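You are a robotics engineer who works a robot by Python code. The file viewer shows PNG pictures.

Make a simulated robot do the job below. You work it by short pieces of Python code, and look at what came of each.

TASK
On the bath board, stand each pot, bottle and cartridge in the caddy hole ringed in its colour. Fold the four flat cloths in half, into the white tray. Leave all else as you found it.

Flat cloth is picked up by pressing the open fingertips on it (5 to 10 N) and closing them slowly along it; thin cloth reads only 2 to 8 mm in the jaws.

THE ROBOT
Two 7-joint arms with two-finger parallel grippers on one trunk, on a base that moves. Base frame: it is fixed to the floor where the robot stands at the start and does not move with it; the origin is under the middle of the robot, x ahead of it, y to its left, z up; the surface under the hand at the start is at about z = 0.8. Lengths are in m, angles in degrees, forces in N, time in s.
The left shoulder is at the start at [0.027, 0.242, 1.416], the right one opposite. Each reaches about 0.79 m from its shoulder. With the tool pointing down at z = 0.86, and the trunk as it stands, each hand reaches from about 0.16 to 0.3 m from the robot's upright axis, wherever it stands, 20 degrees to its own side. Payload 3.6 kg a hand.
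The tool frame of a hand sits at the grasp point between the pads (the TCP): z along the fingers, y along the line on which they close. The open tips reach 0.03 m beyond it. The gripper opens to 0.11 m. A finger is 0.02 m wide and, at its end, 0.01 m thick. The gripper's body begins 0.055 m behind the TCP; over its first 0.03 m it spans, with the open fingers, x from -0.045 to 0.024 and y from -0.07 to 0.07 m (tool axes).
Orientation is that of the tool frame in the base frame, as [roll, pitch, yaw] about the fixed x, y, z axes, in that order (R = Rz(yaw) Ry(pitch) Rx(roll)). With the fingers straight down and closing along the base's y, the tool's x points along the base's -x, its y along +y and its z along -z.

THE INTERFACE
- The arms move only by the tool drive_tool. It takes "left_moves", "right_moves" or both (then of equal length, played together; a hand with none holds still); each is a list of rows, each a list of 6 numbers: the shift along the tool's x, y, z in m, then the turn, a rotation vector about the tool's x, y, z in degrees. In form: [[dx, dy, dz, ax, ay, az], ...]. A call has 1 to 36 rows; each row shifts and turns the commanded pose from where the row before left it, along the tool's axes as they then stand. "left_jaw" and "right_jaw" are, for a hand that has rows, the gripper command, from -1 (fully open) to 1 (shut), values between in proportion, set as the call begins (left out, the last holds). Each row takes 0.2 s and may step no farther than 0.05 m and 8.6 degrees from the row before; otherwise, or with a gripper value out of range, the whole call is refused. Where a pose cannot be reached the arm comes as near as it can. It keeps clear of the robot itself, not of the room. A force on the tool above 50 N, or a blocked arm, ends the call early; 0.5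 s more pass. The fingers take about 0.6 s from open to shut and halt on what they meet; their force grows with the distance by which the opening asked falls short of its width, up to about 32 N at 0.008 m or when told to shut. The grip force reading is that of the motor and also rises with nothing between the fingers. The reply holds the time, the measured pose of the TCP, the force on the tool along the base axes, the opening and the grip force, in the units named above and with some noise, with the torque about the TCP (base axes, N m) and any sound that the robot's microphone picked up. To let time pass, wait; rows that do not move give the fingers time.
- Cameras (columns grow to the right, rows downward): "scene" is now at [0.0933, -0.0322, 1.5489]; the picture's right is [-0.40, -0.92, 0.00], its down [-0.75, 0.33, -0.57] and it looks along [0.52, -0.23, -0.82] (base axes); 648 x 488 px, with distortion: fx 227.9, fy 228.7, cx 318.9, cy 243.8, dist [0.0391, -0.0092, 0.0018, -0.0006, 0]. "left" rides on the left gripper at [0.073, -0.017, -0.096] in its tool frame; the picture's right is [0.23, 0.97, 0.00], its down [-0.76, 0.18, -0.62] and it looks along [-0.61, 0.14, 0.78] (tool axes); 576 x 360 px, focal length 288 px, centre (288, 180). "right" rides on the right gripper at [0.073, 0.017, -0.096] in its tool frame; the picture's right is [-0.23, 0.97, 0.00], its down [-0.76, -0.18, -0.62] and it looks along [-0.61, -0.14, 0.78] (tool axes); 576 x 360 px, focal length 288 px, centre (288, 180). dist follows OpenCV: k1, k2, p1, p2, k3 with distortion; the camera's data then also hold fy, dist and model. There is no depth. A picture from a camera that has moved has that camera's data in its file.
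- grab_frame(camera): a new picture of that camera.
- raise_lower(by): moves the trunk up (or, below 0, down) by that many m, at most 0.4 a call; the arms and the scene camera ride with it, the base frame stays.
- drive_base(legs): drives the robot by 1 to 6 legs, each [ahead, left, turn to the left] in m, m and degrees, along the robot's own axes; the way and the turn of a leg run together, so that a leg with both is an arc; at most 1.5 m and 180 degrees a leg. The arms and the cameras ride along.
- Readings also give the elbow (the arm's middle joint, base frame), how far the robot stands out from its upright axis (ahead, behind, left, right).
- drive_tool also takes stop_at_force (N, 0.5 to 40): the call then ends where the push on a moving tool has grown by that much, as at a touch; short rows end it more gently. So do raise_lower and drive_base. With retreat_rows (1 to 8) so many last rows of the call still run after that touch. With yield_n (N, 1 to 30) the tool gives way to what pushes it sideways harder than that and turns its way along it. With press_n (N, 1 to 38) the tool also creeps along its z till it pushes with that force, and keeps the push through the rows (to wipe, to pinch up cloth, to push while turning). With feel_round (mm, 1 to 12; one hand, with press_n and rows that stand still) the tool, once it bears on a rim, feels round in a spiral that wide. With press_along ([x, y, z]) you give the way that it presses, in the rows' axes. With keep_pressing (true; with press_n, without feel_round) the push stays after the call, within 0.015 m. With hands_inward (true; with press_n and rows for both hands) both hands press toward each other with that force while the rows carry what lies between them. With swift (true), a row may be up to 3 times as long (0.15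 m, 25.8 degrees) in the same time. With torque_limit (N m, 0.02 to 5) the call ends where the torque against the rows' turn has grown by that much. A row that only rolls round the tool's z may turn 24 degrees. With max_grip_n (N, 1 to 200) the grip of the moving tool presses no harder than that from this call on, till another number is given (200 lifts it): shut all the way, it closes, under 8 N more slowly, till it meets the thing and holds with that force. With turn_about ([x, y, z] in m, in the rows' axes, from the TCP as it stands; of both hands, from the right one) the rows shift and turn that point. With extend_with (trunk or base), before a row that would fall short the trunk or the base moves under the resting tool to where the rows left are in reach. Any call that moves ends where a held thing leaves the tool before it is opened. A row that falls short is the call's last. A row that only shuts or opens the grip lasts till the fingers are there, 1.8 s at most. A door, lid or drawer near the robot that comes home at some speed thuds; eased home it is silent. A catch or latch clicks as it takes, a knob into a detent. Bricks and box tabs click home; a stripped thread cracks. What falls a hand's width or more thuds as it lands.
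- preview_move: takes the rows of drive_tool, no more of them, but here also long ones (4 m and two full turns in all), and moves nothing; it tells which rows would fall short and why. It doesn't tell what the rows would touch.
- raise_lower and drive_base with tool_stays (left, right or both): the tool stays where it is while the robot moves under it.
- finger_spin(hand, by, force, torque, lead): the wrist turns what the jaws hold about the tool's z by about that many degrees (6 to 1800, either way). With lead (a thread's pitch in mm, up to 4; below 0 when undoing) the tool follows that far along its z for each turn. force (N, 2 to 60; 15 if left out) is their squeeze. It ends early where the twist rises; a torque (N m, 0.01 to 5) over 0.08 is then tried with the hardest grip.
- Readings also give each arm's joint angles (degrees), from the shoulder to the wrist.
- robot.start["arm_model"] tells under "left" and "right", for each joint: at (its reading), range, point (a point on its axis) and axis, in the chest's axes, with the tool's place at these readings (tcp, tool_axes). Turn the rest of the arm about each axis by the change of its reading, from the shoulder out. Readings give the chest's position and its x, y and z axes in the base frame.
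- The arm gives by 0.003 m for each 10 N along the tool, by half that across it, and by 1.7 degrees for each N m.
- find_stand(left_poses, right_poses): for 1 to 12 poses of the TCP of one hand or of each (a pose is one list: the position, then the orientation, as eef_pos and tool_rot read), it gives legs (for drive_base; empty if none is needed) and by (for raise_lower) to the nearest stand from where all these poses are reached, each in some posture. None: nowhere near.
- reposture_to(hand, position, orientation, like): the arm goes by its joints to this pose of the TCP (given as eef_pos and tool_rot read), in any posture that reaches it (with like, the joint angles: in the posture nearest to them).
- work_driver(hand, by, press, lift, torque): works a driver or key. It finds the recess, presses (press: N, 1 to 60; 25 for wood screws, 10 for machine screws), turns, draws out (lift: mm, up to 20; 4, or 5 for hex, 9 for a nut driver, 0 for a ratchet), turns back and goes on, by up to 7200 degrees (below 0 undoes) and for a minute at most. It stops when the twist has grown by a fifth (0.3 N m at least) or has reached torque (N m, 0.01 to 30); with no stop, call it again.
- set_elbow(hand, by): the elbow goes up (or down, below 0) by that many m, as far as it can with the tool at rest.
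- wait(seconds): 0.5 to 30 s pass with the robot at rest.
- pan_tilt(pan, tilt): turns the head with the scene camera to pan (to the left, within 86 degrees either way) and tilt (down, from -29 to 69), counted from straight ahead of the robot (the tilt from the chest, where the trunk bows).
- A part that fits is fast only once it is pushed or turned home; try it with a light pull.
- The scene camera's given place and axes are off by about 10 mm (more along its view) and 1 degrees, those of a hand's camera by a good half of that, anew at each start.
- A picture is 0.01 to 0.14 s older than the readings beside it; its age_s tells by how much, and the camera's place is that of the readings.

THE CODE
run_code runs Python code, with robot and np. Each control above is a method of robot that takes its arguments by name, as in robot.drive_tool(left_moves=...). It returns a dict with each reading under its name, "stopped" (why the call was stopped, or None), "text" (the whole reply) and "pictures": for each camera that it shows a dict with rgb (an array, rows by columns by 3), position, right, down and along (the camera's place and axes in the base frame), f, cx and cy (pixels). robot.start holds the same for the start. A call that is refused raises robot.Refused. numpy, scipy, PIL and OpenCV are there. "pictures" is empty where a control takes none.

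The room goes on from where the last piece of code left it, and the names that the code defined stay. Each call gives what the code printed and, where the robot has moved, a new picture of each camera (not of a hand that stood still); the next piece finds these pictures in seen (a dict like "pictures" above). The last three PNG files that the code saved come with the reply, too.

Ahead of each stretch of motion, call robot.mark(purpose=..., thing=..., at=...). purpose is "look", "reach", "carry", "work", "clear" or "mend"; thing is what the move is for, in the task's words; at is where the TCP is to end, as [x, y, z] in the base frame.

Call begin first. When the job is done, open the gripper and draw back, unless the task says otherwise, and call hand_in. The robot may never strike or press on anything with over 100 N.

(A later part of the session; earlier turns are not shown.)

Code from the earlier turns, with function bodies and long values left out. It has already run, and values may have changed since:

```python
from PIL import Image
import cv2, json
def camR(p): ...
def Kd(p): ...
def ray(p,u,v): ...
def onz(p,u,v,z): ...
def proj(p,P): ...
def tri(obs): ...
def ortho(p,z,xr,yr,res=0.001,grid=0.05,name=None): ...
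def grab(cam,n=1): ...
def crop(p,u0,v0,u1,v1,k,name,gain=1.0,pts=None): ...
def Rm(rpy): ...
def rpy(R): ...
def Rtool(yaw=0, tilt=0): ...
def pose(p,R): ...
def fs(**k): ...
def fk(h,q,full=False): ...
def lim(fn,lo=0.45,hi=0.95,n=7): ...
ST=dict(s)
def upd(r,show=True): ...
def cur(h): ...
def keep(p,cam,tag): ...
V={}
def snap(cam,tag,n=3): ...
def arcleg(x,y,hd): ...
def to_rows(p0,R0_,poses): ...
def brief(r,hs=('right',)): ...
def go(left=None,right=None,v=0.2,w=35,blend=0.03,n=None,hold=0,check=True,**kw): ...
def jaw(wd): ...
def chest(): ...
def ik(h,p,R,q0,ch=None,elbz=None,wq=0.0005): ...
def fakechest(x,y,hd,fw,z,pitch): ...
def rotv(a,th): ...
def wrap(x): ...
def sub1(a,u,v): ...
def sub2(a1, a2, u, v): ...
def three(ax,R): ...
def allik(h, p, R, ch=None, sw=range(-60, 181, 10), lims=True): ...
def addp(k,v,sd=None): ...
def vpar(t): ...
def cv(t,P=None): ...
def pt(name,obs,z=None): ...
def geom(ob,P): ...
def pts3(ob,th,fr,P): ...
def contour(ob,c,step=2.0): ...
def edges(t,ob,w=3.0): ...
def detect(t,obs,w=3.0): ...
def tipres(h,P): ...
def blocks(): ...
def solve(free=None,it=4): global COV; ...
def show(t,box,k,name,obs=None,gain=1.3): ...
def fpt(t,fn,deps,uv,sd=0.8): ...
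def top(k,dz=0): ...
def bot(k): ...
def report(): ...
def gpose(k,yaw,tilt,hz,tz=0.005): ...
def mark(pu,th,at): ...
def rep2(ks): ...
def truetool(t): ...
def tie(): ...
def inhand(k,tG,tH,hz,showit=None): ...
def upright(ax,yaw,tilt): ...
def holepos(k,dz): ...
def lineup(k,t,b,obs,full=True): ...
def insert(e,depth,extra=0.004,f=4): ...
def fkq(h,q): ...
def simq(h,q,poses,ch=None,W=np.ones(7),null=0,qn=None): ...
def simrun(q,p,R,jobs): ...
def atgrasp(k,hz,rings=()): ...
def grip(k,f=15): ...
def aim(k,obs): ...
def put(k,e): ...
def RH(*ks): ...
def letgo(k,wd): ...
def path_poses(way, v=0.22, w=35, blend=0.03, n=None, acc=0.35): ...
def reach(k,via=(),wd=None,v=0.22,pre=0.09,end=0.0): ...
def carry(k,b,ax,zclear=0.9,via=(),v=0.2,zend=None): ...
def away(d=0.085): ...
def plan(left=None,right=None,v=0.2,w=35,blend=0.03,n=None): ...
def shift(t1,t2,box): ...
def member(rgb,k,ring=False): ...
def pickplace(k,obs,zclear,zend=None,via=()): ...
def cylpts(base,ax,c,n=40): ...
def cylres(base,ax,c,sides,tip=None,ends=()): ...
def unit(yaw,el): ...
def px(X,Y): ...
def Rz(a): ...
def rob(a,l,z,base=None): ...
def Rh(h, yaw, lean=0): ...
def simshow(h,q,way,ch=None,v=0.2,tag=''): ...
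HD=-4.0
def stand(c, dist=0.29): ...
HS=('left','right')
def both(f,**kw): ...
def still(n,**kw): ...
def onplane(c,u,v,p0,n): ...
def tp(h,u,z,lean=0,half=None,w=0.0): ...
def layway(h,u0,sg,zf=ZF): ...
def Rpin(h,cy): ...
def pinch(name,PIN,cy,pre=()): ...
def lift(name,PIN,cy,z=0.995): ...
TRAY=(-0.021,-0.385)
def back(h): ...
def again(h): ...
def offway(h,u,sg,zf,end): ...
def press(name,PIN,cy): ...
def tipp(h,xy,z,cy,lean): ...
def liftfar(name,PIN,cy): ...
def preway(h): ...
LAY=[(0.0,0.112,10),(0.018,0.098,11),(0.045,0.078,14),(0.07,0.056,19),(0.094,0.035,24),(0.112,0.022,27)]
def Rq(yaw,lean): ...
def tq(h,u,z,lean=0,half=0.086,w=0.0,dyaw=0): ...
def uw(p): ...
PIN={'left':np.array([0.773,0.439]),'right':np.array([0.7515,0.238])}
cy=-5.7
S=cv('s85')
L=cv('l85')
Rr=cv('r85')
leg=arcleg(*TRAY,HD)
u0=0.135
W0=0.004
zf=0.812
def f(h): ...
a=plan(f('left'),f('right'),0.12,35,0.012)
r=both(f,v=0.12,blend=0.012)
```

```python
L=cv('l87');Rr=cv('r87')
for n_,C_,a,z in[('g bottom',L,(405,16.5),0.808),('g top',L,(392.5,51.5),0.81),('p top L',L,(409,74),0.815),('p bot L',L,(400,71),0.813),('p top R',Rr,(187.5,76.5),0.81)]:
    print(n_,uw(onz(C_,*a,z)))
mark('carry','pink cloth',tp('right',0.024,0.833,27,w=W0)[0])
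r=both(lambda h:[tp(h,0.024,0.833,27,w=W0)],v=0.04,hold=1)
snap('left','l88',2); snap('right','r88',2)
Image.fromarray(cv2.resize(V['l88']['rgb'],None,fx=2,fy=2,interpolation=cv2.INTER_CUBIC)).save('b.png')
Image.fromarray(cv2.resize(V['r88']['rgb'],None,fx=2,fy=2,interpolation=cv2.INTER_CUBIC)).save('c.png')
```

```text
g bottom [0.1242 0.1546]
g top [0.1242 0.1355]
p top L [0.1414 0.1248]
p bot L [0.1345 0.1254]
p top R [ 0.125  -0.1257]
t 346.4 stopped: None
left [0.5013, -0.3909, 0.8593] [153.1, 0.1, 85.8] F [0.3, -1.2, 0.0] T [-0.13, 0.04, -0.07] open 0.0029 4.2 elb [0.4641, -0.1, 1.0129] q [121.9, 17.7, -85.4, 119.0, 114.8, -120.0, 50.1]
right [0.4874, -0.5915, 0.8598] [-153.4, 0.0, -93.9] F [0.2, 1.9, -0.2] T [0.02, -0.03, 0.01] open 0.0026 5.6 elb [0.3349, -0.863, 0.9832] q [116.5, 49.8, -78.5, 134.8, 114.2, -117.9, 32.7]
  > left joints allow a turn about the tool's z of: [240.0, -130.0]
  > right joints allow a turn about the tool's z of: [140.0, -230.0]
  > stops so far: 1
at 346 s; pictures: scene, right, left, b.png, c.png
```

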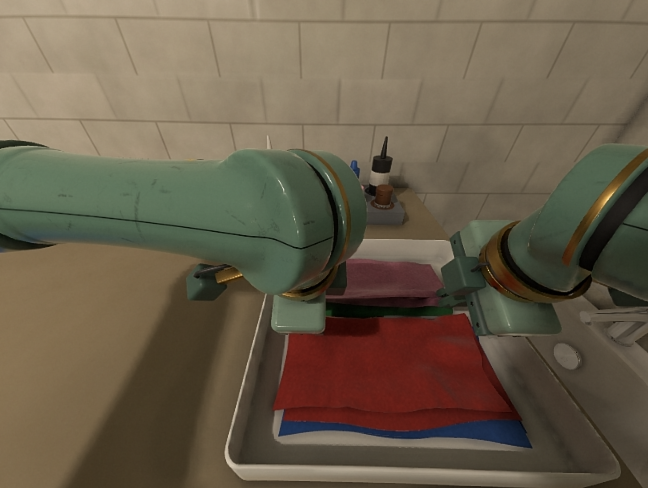

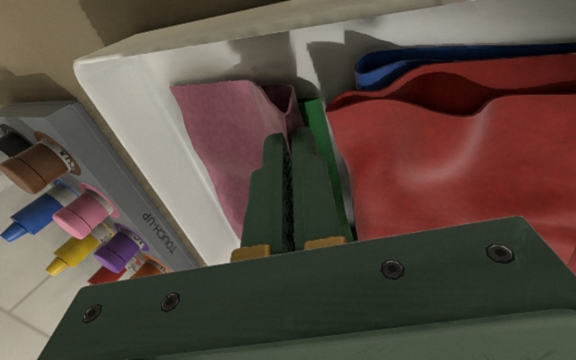

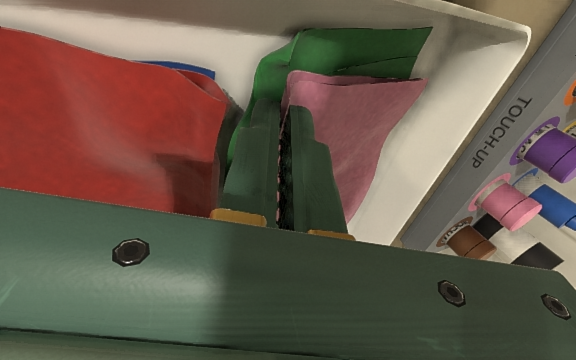

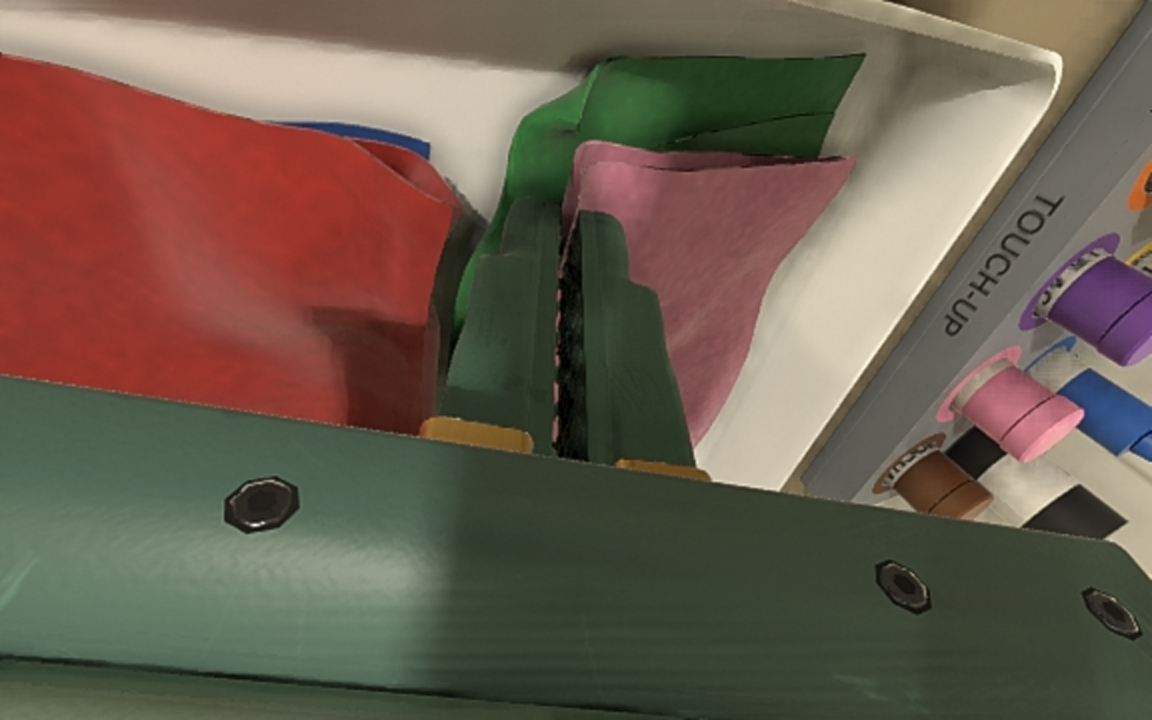

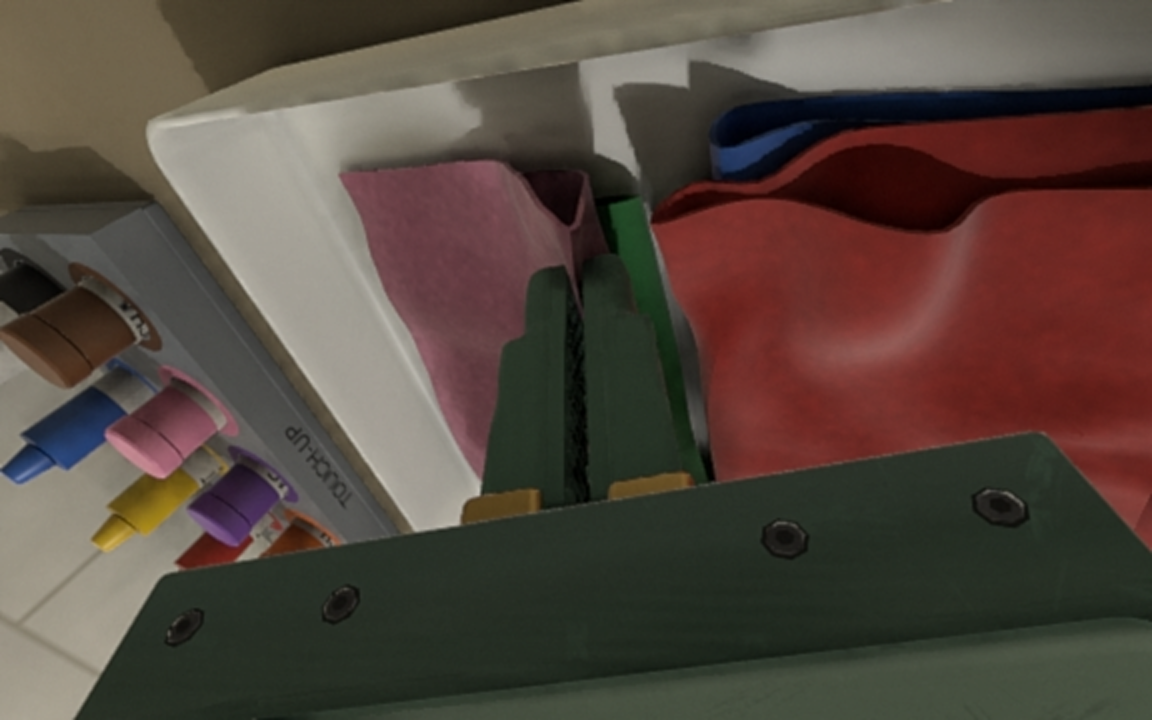

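```python
u=0.024
def f(h): return [tp(h,u-0.018,zf+0.036,23,w=W0)+(0.06,0.05),tp(h,u-0.022,zf+0.075,9,w=W0),tp(h,0.015,0.955,0,half=0.125,w=W0+0.025)]
for h in HS: simshow(h,ST[h+'_joint angles'],[cur(h)]+f(h))
mark('clear','pink cloth',f('right')[-1][0])
r=still(1,left_jaw=jaw(0.022),right_jaw=jaw(0.022))
r=both(f,v=0.12,blend=0.012)
snap('scene','s89',5); snap('left','l89',3); snap('right','r89',3)
ortho(cv('s89'),0.82,(0.30,0.68),(-0.70,-0.30),0.0004,name='a.png')
Image.fromarray(cv2.resize(V['l89']['rgb'],None,fx=2,fy=2,interpolation=cv2.INTER_CUBIC)).save('b.png')
Image.fromarray(cv2.resize(V['r89']['rgb'],None,fx=2,fy=2,interpolation=cv2.INTER_CUBIC)).save('c.png')
```

```text
left  margin 2.0 j 5 q4min 94.0 q2 17.0 22.0 elb low [ 0.46 -0.1   1.02] end [ 138.   22.  -83.   94.  162. -131.   34.] [ 0.44 -0.07  1.09]
right  margin -1.0 j 5 q4min 102.0 q2 40.0 50.0 elb low [ 0.34 -0.86  0.99] end [ 141.   40.  -86.  102.  165. -134.   27.] [ 0.34 -0.82  1.08]
t 346.9 stopped: None
left [0.5008, -0.3909, 0.8595] [152.7, 0.1, 85.8] F [0.5, 0.7, 0.0] T [-0.08, 0.06, -0.05] open 0.0218 0.0 elb [0.4641, -0.1, 1.0129] q [122.0, 17.7, -85.5, 119.4, 114.5, -120.0, 50.5]
right [0.4879, -0.5918, 0.8599] [-152.9, 0.0, -94.0] F [0.1, 0.0, -0.1] T [-0.03, -0.02, -0.02] open 0.0216 0.1 elb [0.3351, -0.8638, 0.9819] q [116.4, 49.9, -78.5, 135.0, 113.6, -117.9, 32.7]
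  > left joints allow a turn about the tool's z of: [240.0, -130.0]
  > right joints allow a turn about the tool's z of: [140.0, -230.0]
  > stops so far: 1
t 349.9 stopped: None
left [0.5097, -0.3422, 0.9855] [179.9, 0.0, 86.3] F [0.4, 0.2, 0.1] T [-0.04, 0.04, -0.01] open 0.0218 0.0 elb [0.4339, -0.0739, 1.0941] q [138.3, 22.1, -82.8, 93.8, 162.4, -131.2, 34.0]
right [0.4919, -0.5912, 0.9849] [179.9, -0.2, -93.7] F [0.2, -0.1, -0.7] T [0.03, 0.01, 0.01] open 0.0216 0.0 elb [0.3289, -0.821, 1.11] q [148.5, 39.9, -96.2, 102.2, 163.7, -125.2, 17.6]
  > left joints allow a turn about the tool's z of: [210.0, -160.0]
  > right joints allow a turn about the tool's z of: [170.0, -190.0]
  > stops so far: 1
at 350 s; pictures: scene, right, left, a.png, b.png, c.png
```

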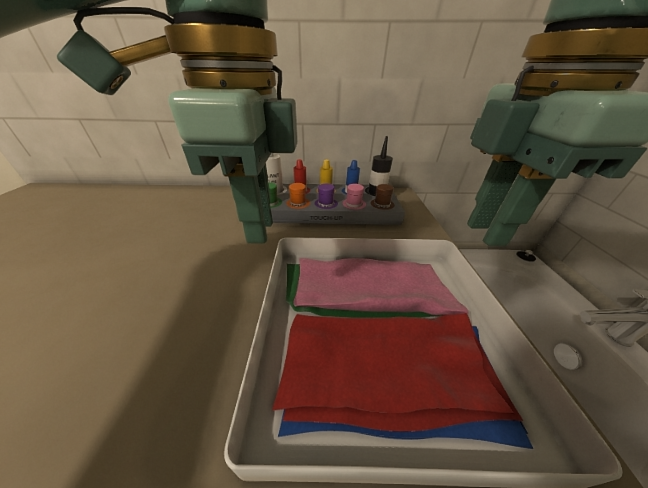

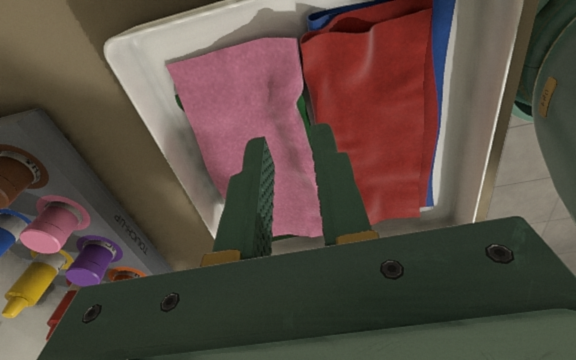

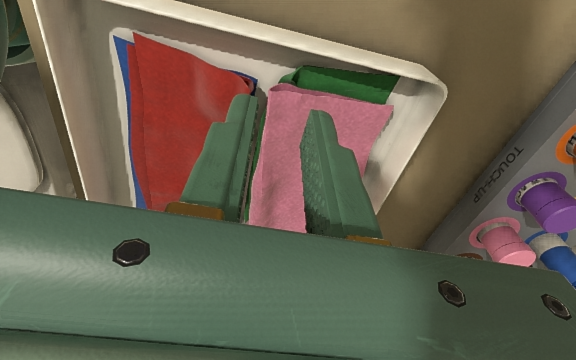

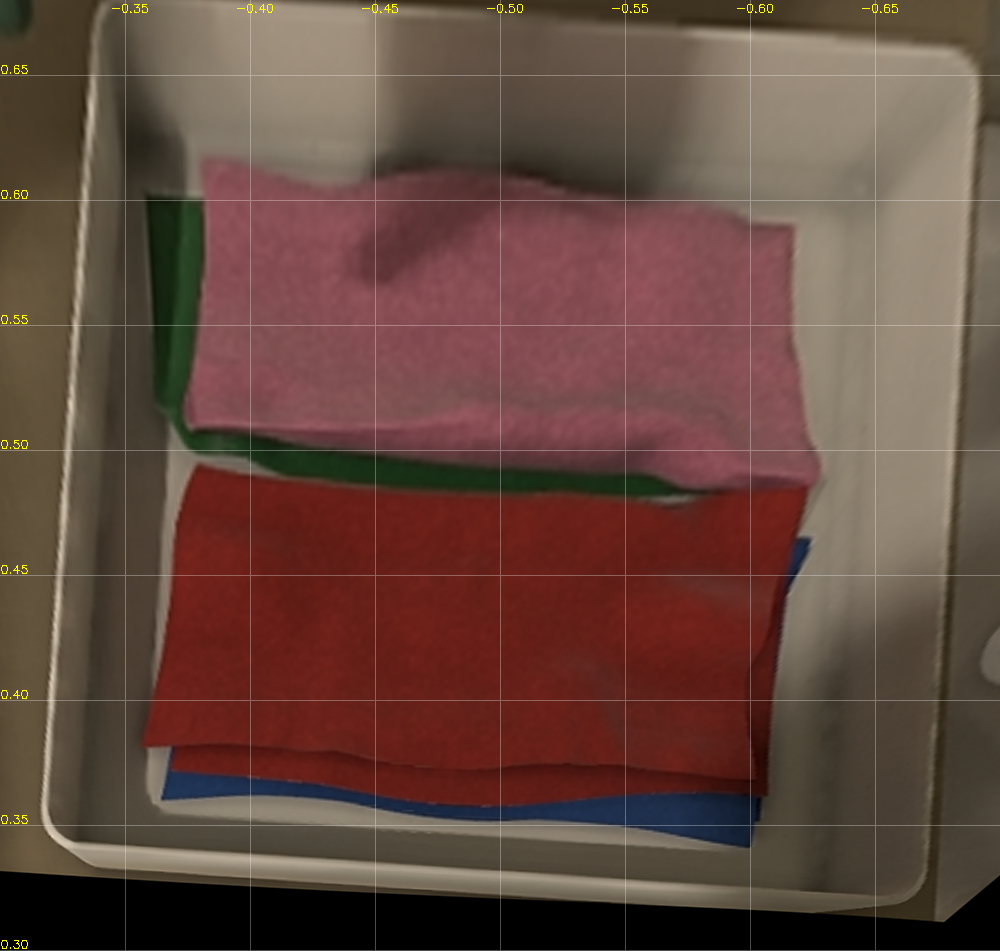

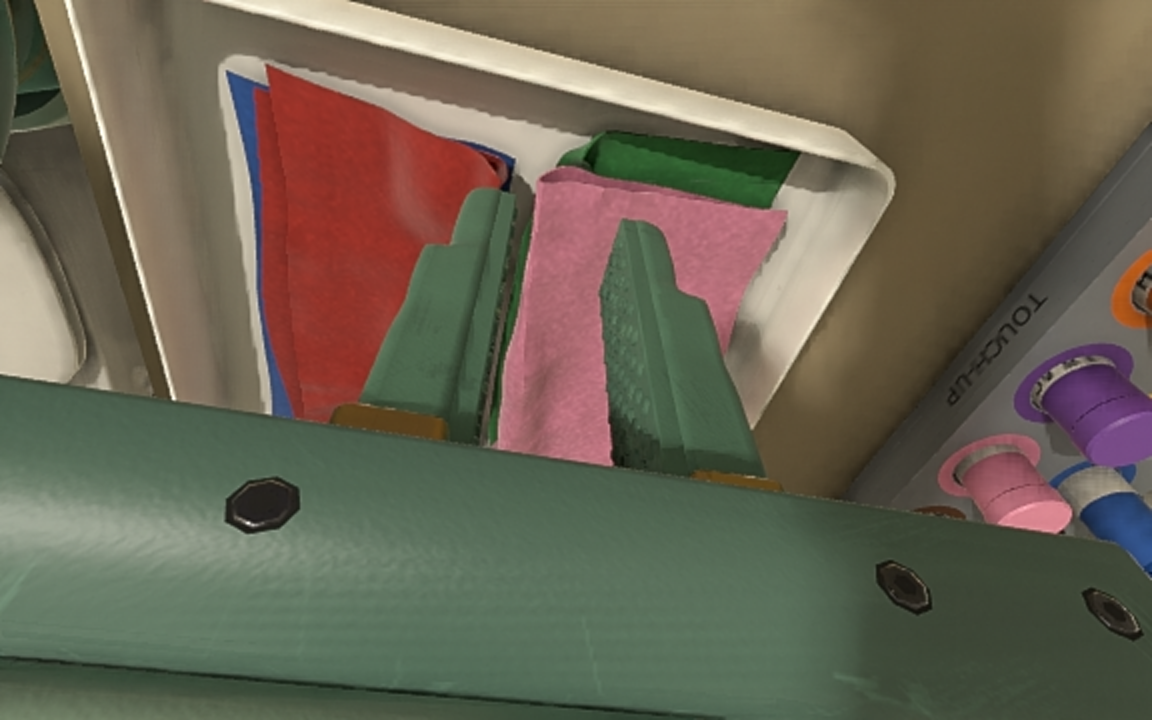

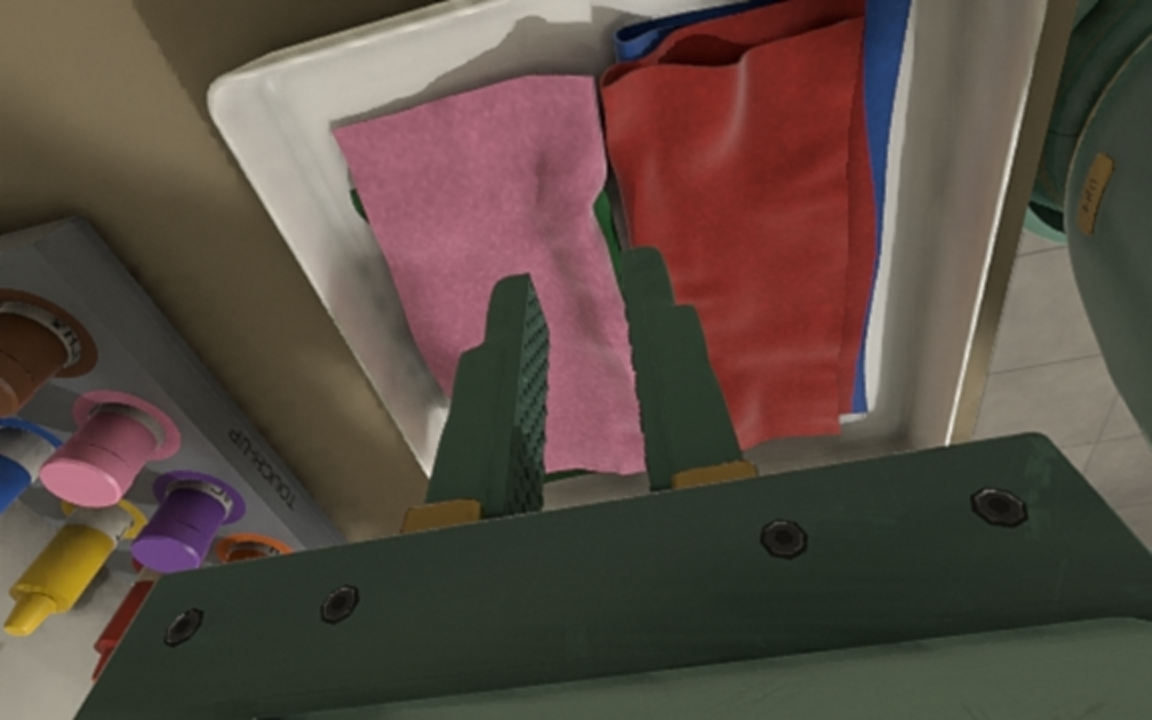

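```python
pr=cur('right')[0]
mark('clear','pink cloth',pr+[0,0,0.25])
r=upd(robot.raise_lower(by=0.25),False); brief(r,HS); print(r['text'][-600:])
```

```text
t 353.6 stopped: None
left [0.5092, -0.3428, 1.2344] [-179.6, -0.3, 86.2] F [0.5, 0.6, 0.0] T [-0.08, 0.08, -0.01] open 0.0218 0.0 elb [0.341, -0.1187, 1.3561] q [122.9, 12.7, -94.4, 66.2, 158.6, -127.7, 10.4]
right [0.4918, -0.5908, 1.234] [179.5, -0.1, -93.8] F [-0.2, 0.3, 0.0] T [-0.03, -0.03, 0.0] open 0.0216 0.1 elb [0.2709, -0.765, 1.358] q [126.3, 28.9, -99.6, 76.3, 159.0, -126.6, 2.4]
  > stops so far: 1
_pos: [0.4918, -0.5908, 1.234]
right_tool_rot: [179.5, -0.1, -93.8]
right_contact_force: [-0.2, 0.3, 0.0]
right_wrist_torque: [-0.03, -0.03, 0.0]
right_opening: 0.0216
right_finger_force: 0.1
right_joint angles: [126.3, 28.9, -99.6, 76.3, 159.0, -126.6, 2.4]
right_elbow: [0.2709, -0.765, 1.358]
trunk travel left (down, up): [-0.336, 0.427]
robot x, y, heading: [-0.021, -0.3764, -4.0]
stands out: [0.58, 0.3, 0.35, 0.44]
chest position: [0.0245, -0.3811, 1.2228]
chest axes: [[0.991, -0.0634, -0.1175], [0.0639, 0.998, 0.0001], [0.1173, -0.0076, 0.9931]]
head pan, tilt: [0.1, 38.0]
stops so far: 1
at 354 s; pictures: scene, right, left
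```

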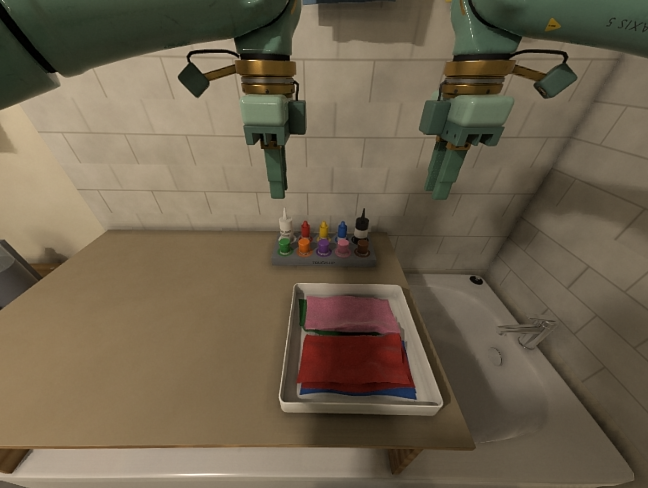

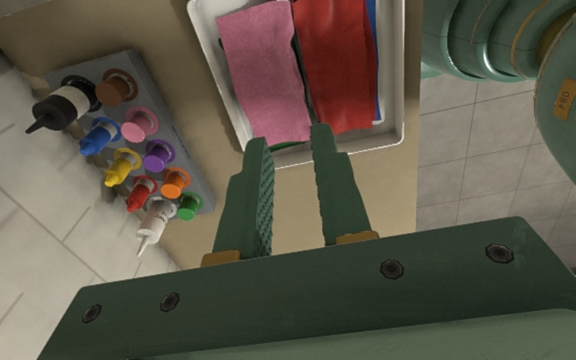

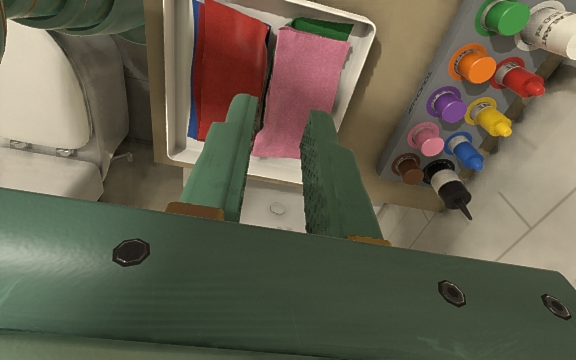

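```python
snap('left','l90',4); snap('right','r90',4)
hd=ST['robot x, y, heading'][2]
end={'left':(rob(0.42,0.16,1.17),Rh('left',hd)),'right':(rob(0.42,-0.21,1.17),Rh('right',hd))}
for h in HS: simshow(h,ST[h+'_joint angles'],[cur(h),end[h]])
mark('clear','pink cloth',end['right'][0])
r=both(lambda h:[end[h]],v=0.15,left_jaw=-1,right_jaw=-1)
snap('scene','s91',6)
crop(V['l90'],370,0,576,230,4.5,'a.png',1.2)
crop(V['r90'],15,40,230,265,4.5,'b.png',1.4)
crop(V['s91'],250,195,470,425,4.5,'c.png',1.3)
```

```text
left  margin 6.0 j 5 q4min 71.0 q2 15.0 40.0 elb low [0.31 0.02 1.33] end [ 121.   40.  -94.  110.  151. -116.   19.] [0.31 0.02 1.33]
right  margin 6.0 j 5 q4min 80.0 q2 31.0 48.0 elb low [ 0.22 -0.85  1.33] end [ 126.   48. -100.  113.  151. -115.   12.] [ 0.22 -0.85  1.33]
t 355.7 stopped: None
left [0.4091, -0.2462, 1.1704] [179.8, -0.2, 86.2] F [0.3, 0.4, 0.0] T [-0.06, 0.04, 0.0] open 0.11 0.2 elb [0.305, 0.0219, 1.3279] q [121.6, 39.9, -94.2, 110.5, 150.4, -116.1, 19.3]
right [0.3837, -0.6154, 1.1709] [-179.9, -0.2, -94.0] F [0.3, 0.2, -0.2] T [-0.01, 0.02, 0.01] open 0.11 0.0 elb [0.2158, -0.849, 1.329] q [126.1, 48.2, -99.6, 112.7, 151.0, -115.7, 12.5]
  > left joints allow a turn about the tool's z of: [220.0, -190.0]
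  > right joints allow a turn about the tool's z of: [190.0, -210.0]
  > stops so far: 1
at 356 s; pictures: scene, right, left, a.png, b.png, c.png
```

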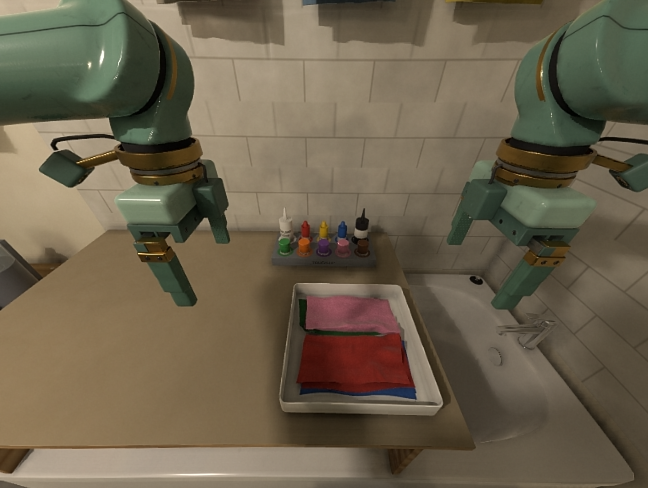

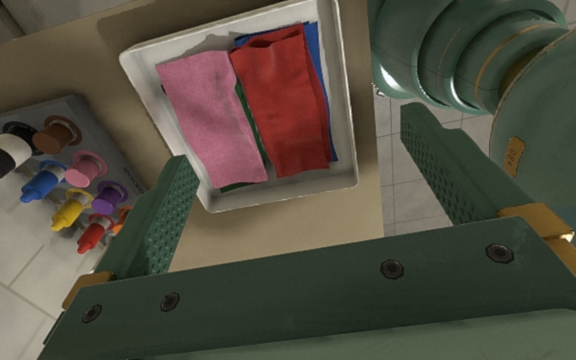

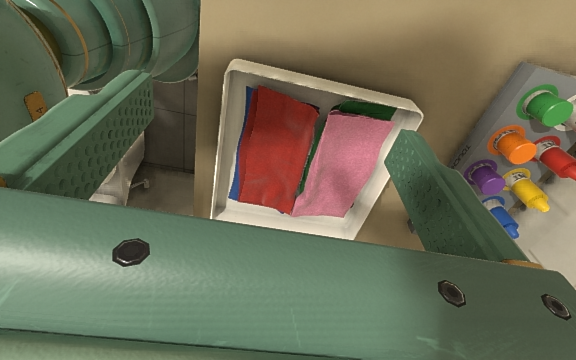

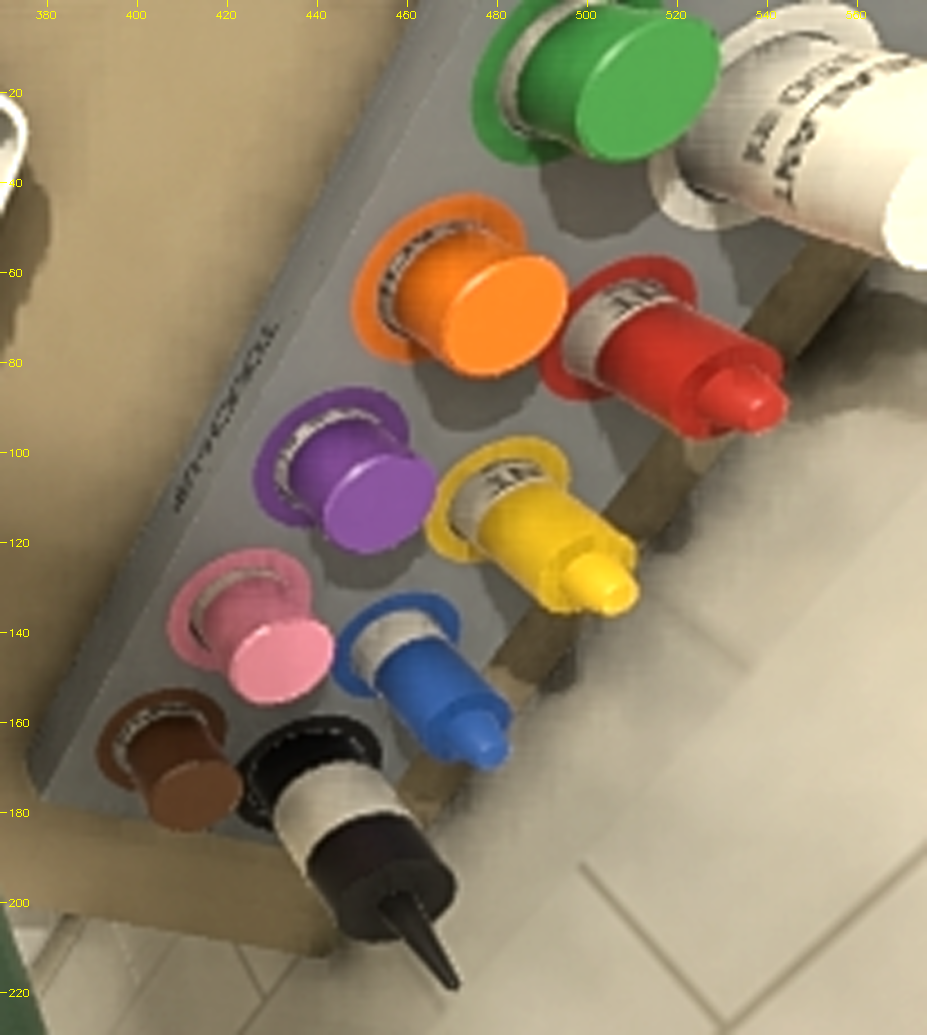

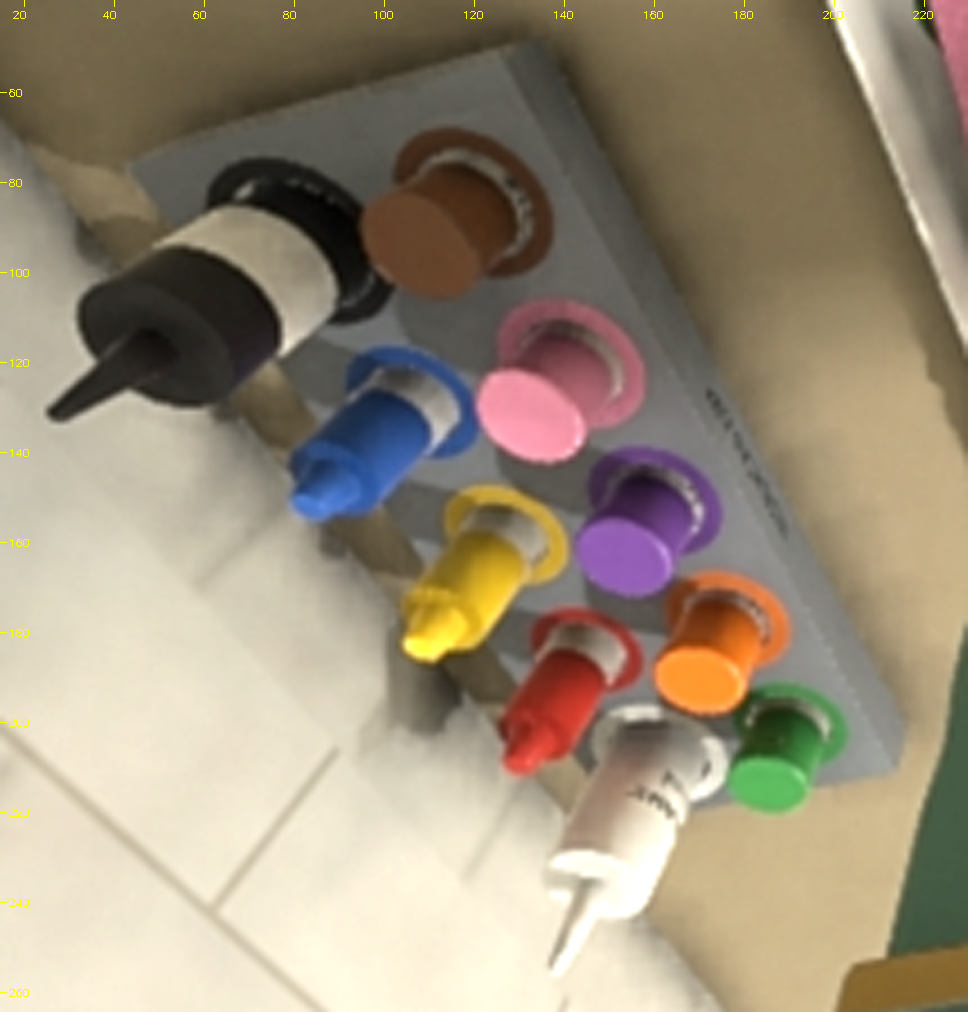

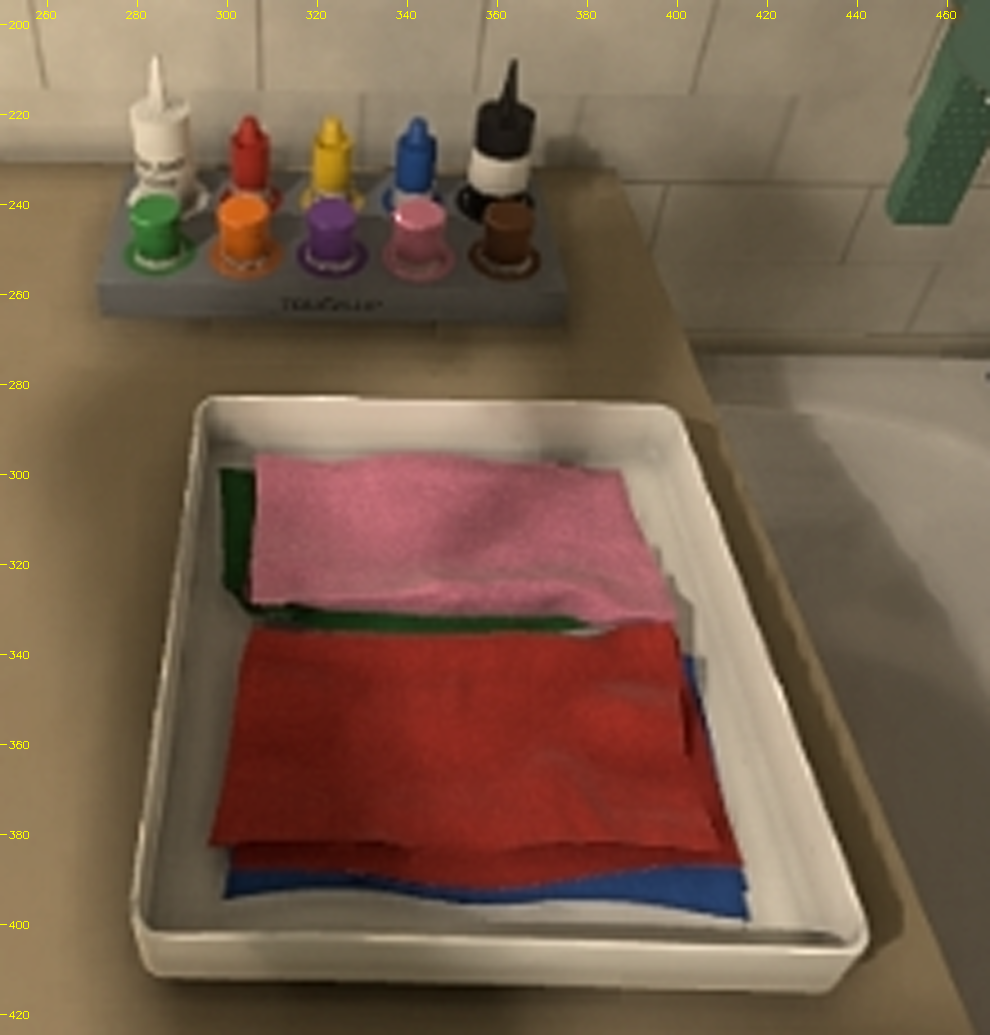

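```python
a=ortho(cv('S1'),0.845,(0.25,0.98),(-0.75,-0.20),0.001); b=ortho(cv('s91'),0.845,(0.25,0.98),(-0.75,-0.20),0.001)
Image.fromarray(np.hstack([a,b])).save('a.png')
```

```text
at 356 s; pictures: a.png
```

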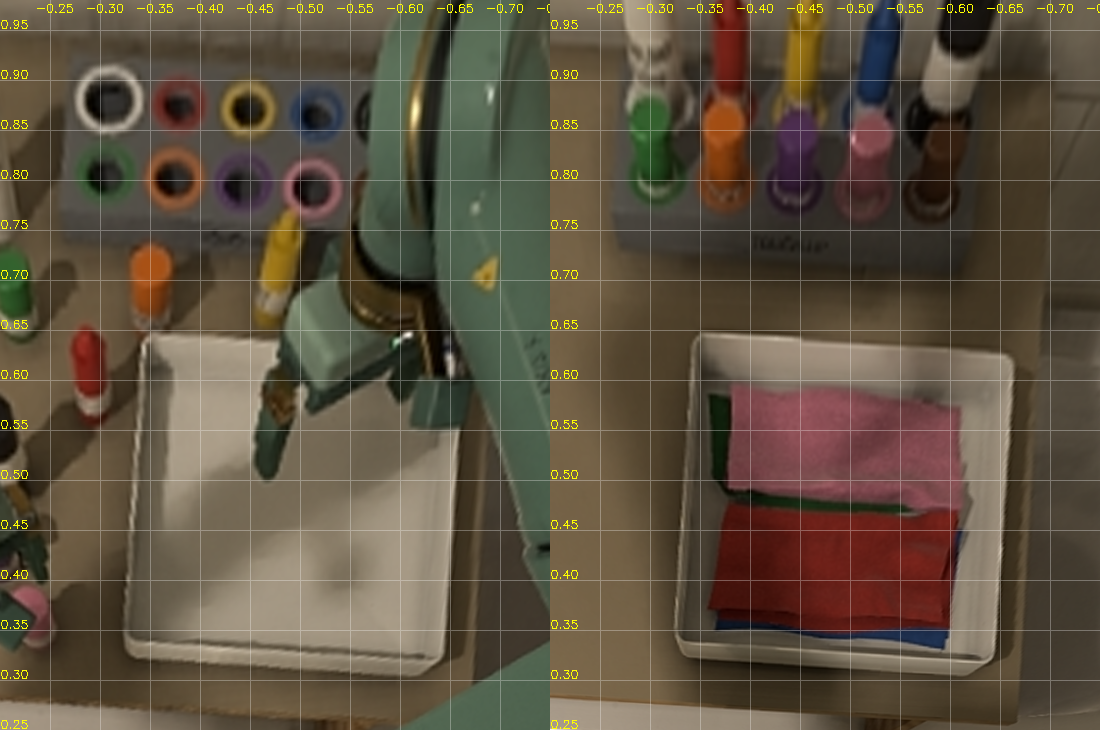

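Request:
hand_in()

```text
Handed in.
```

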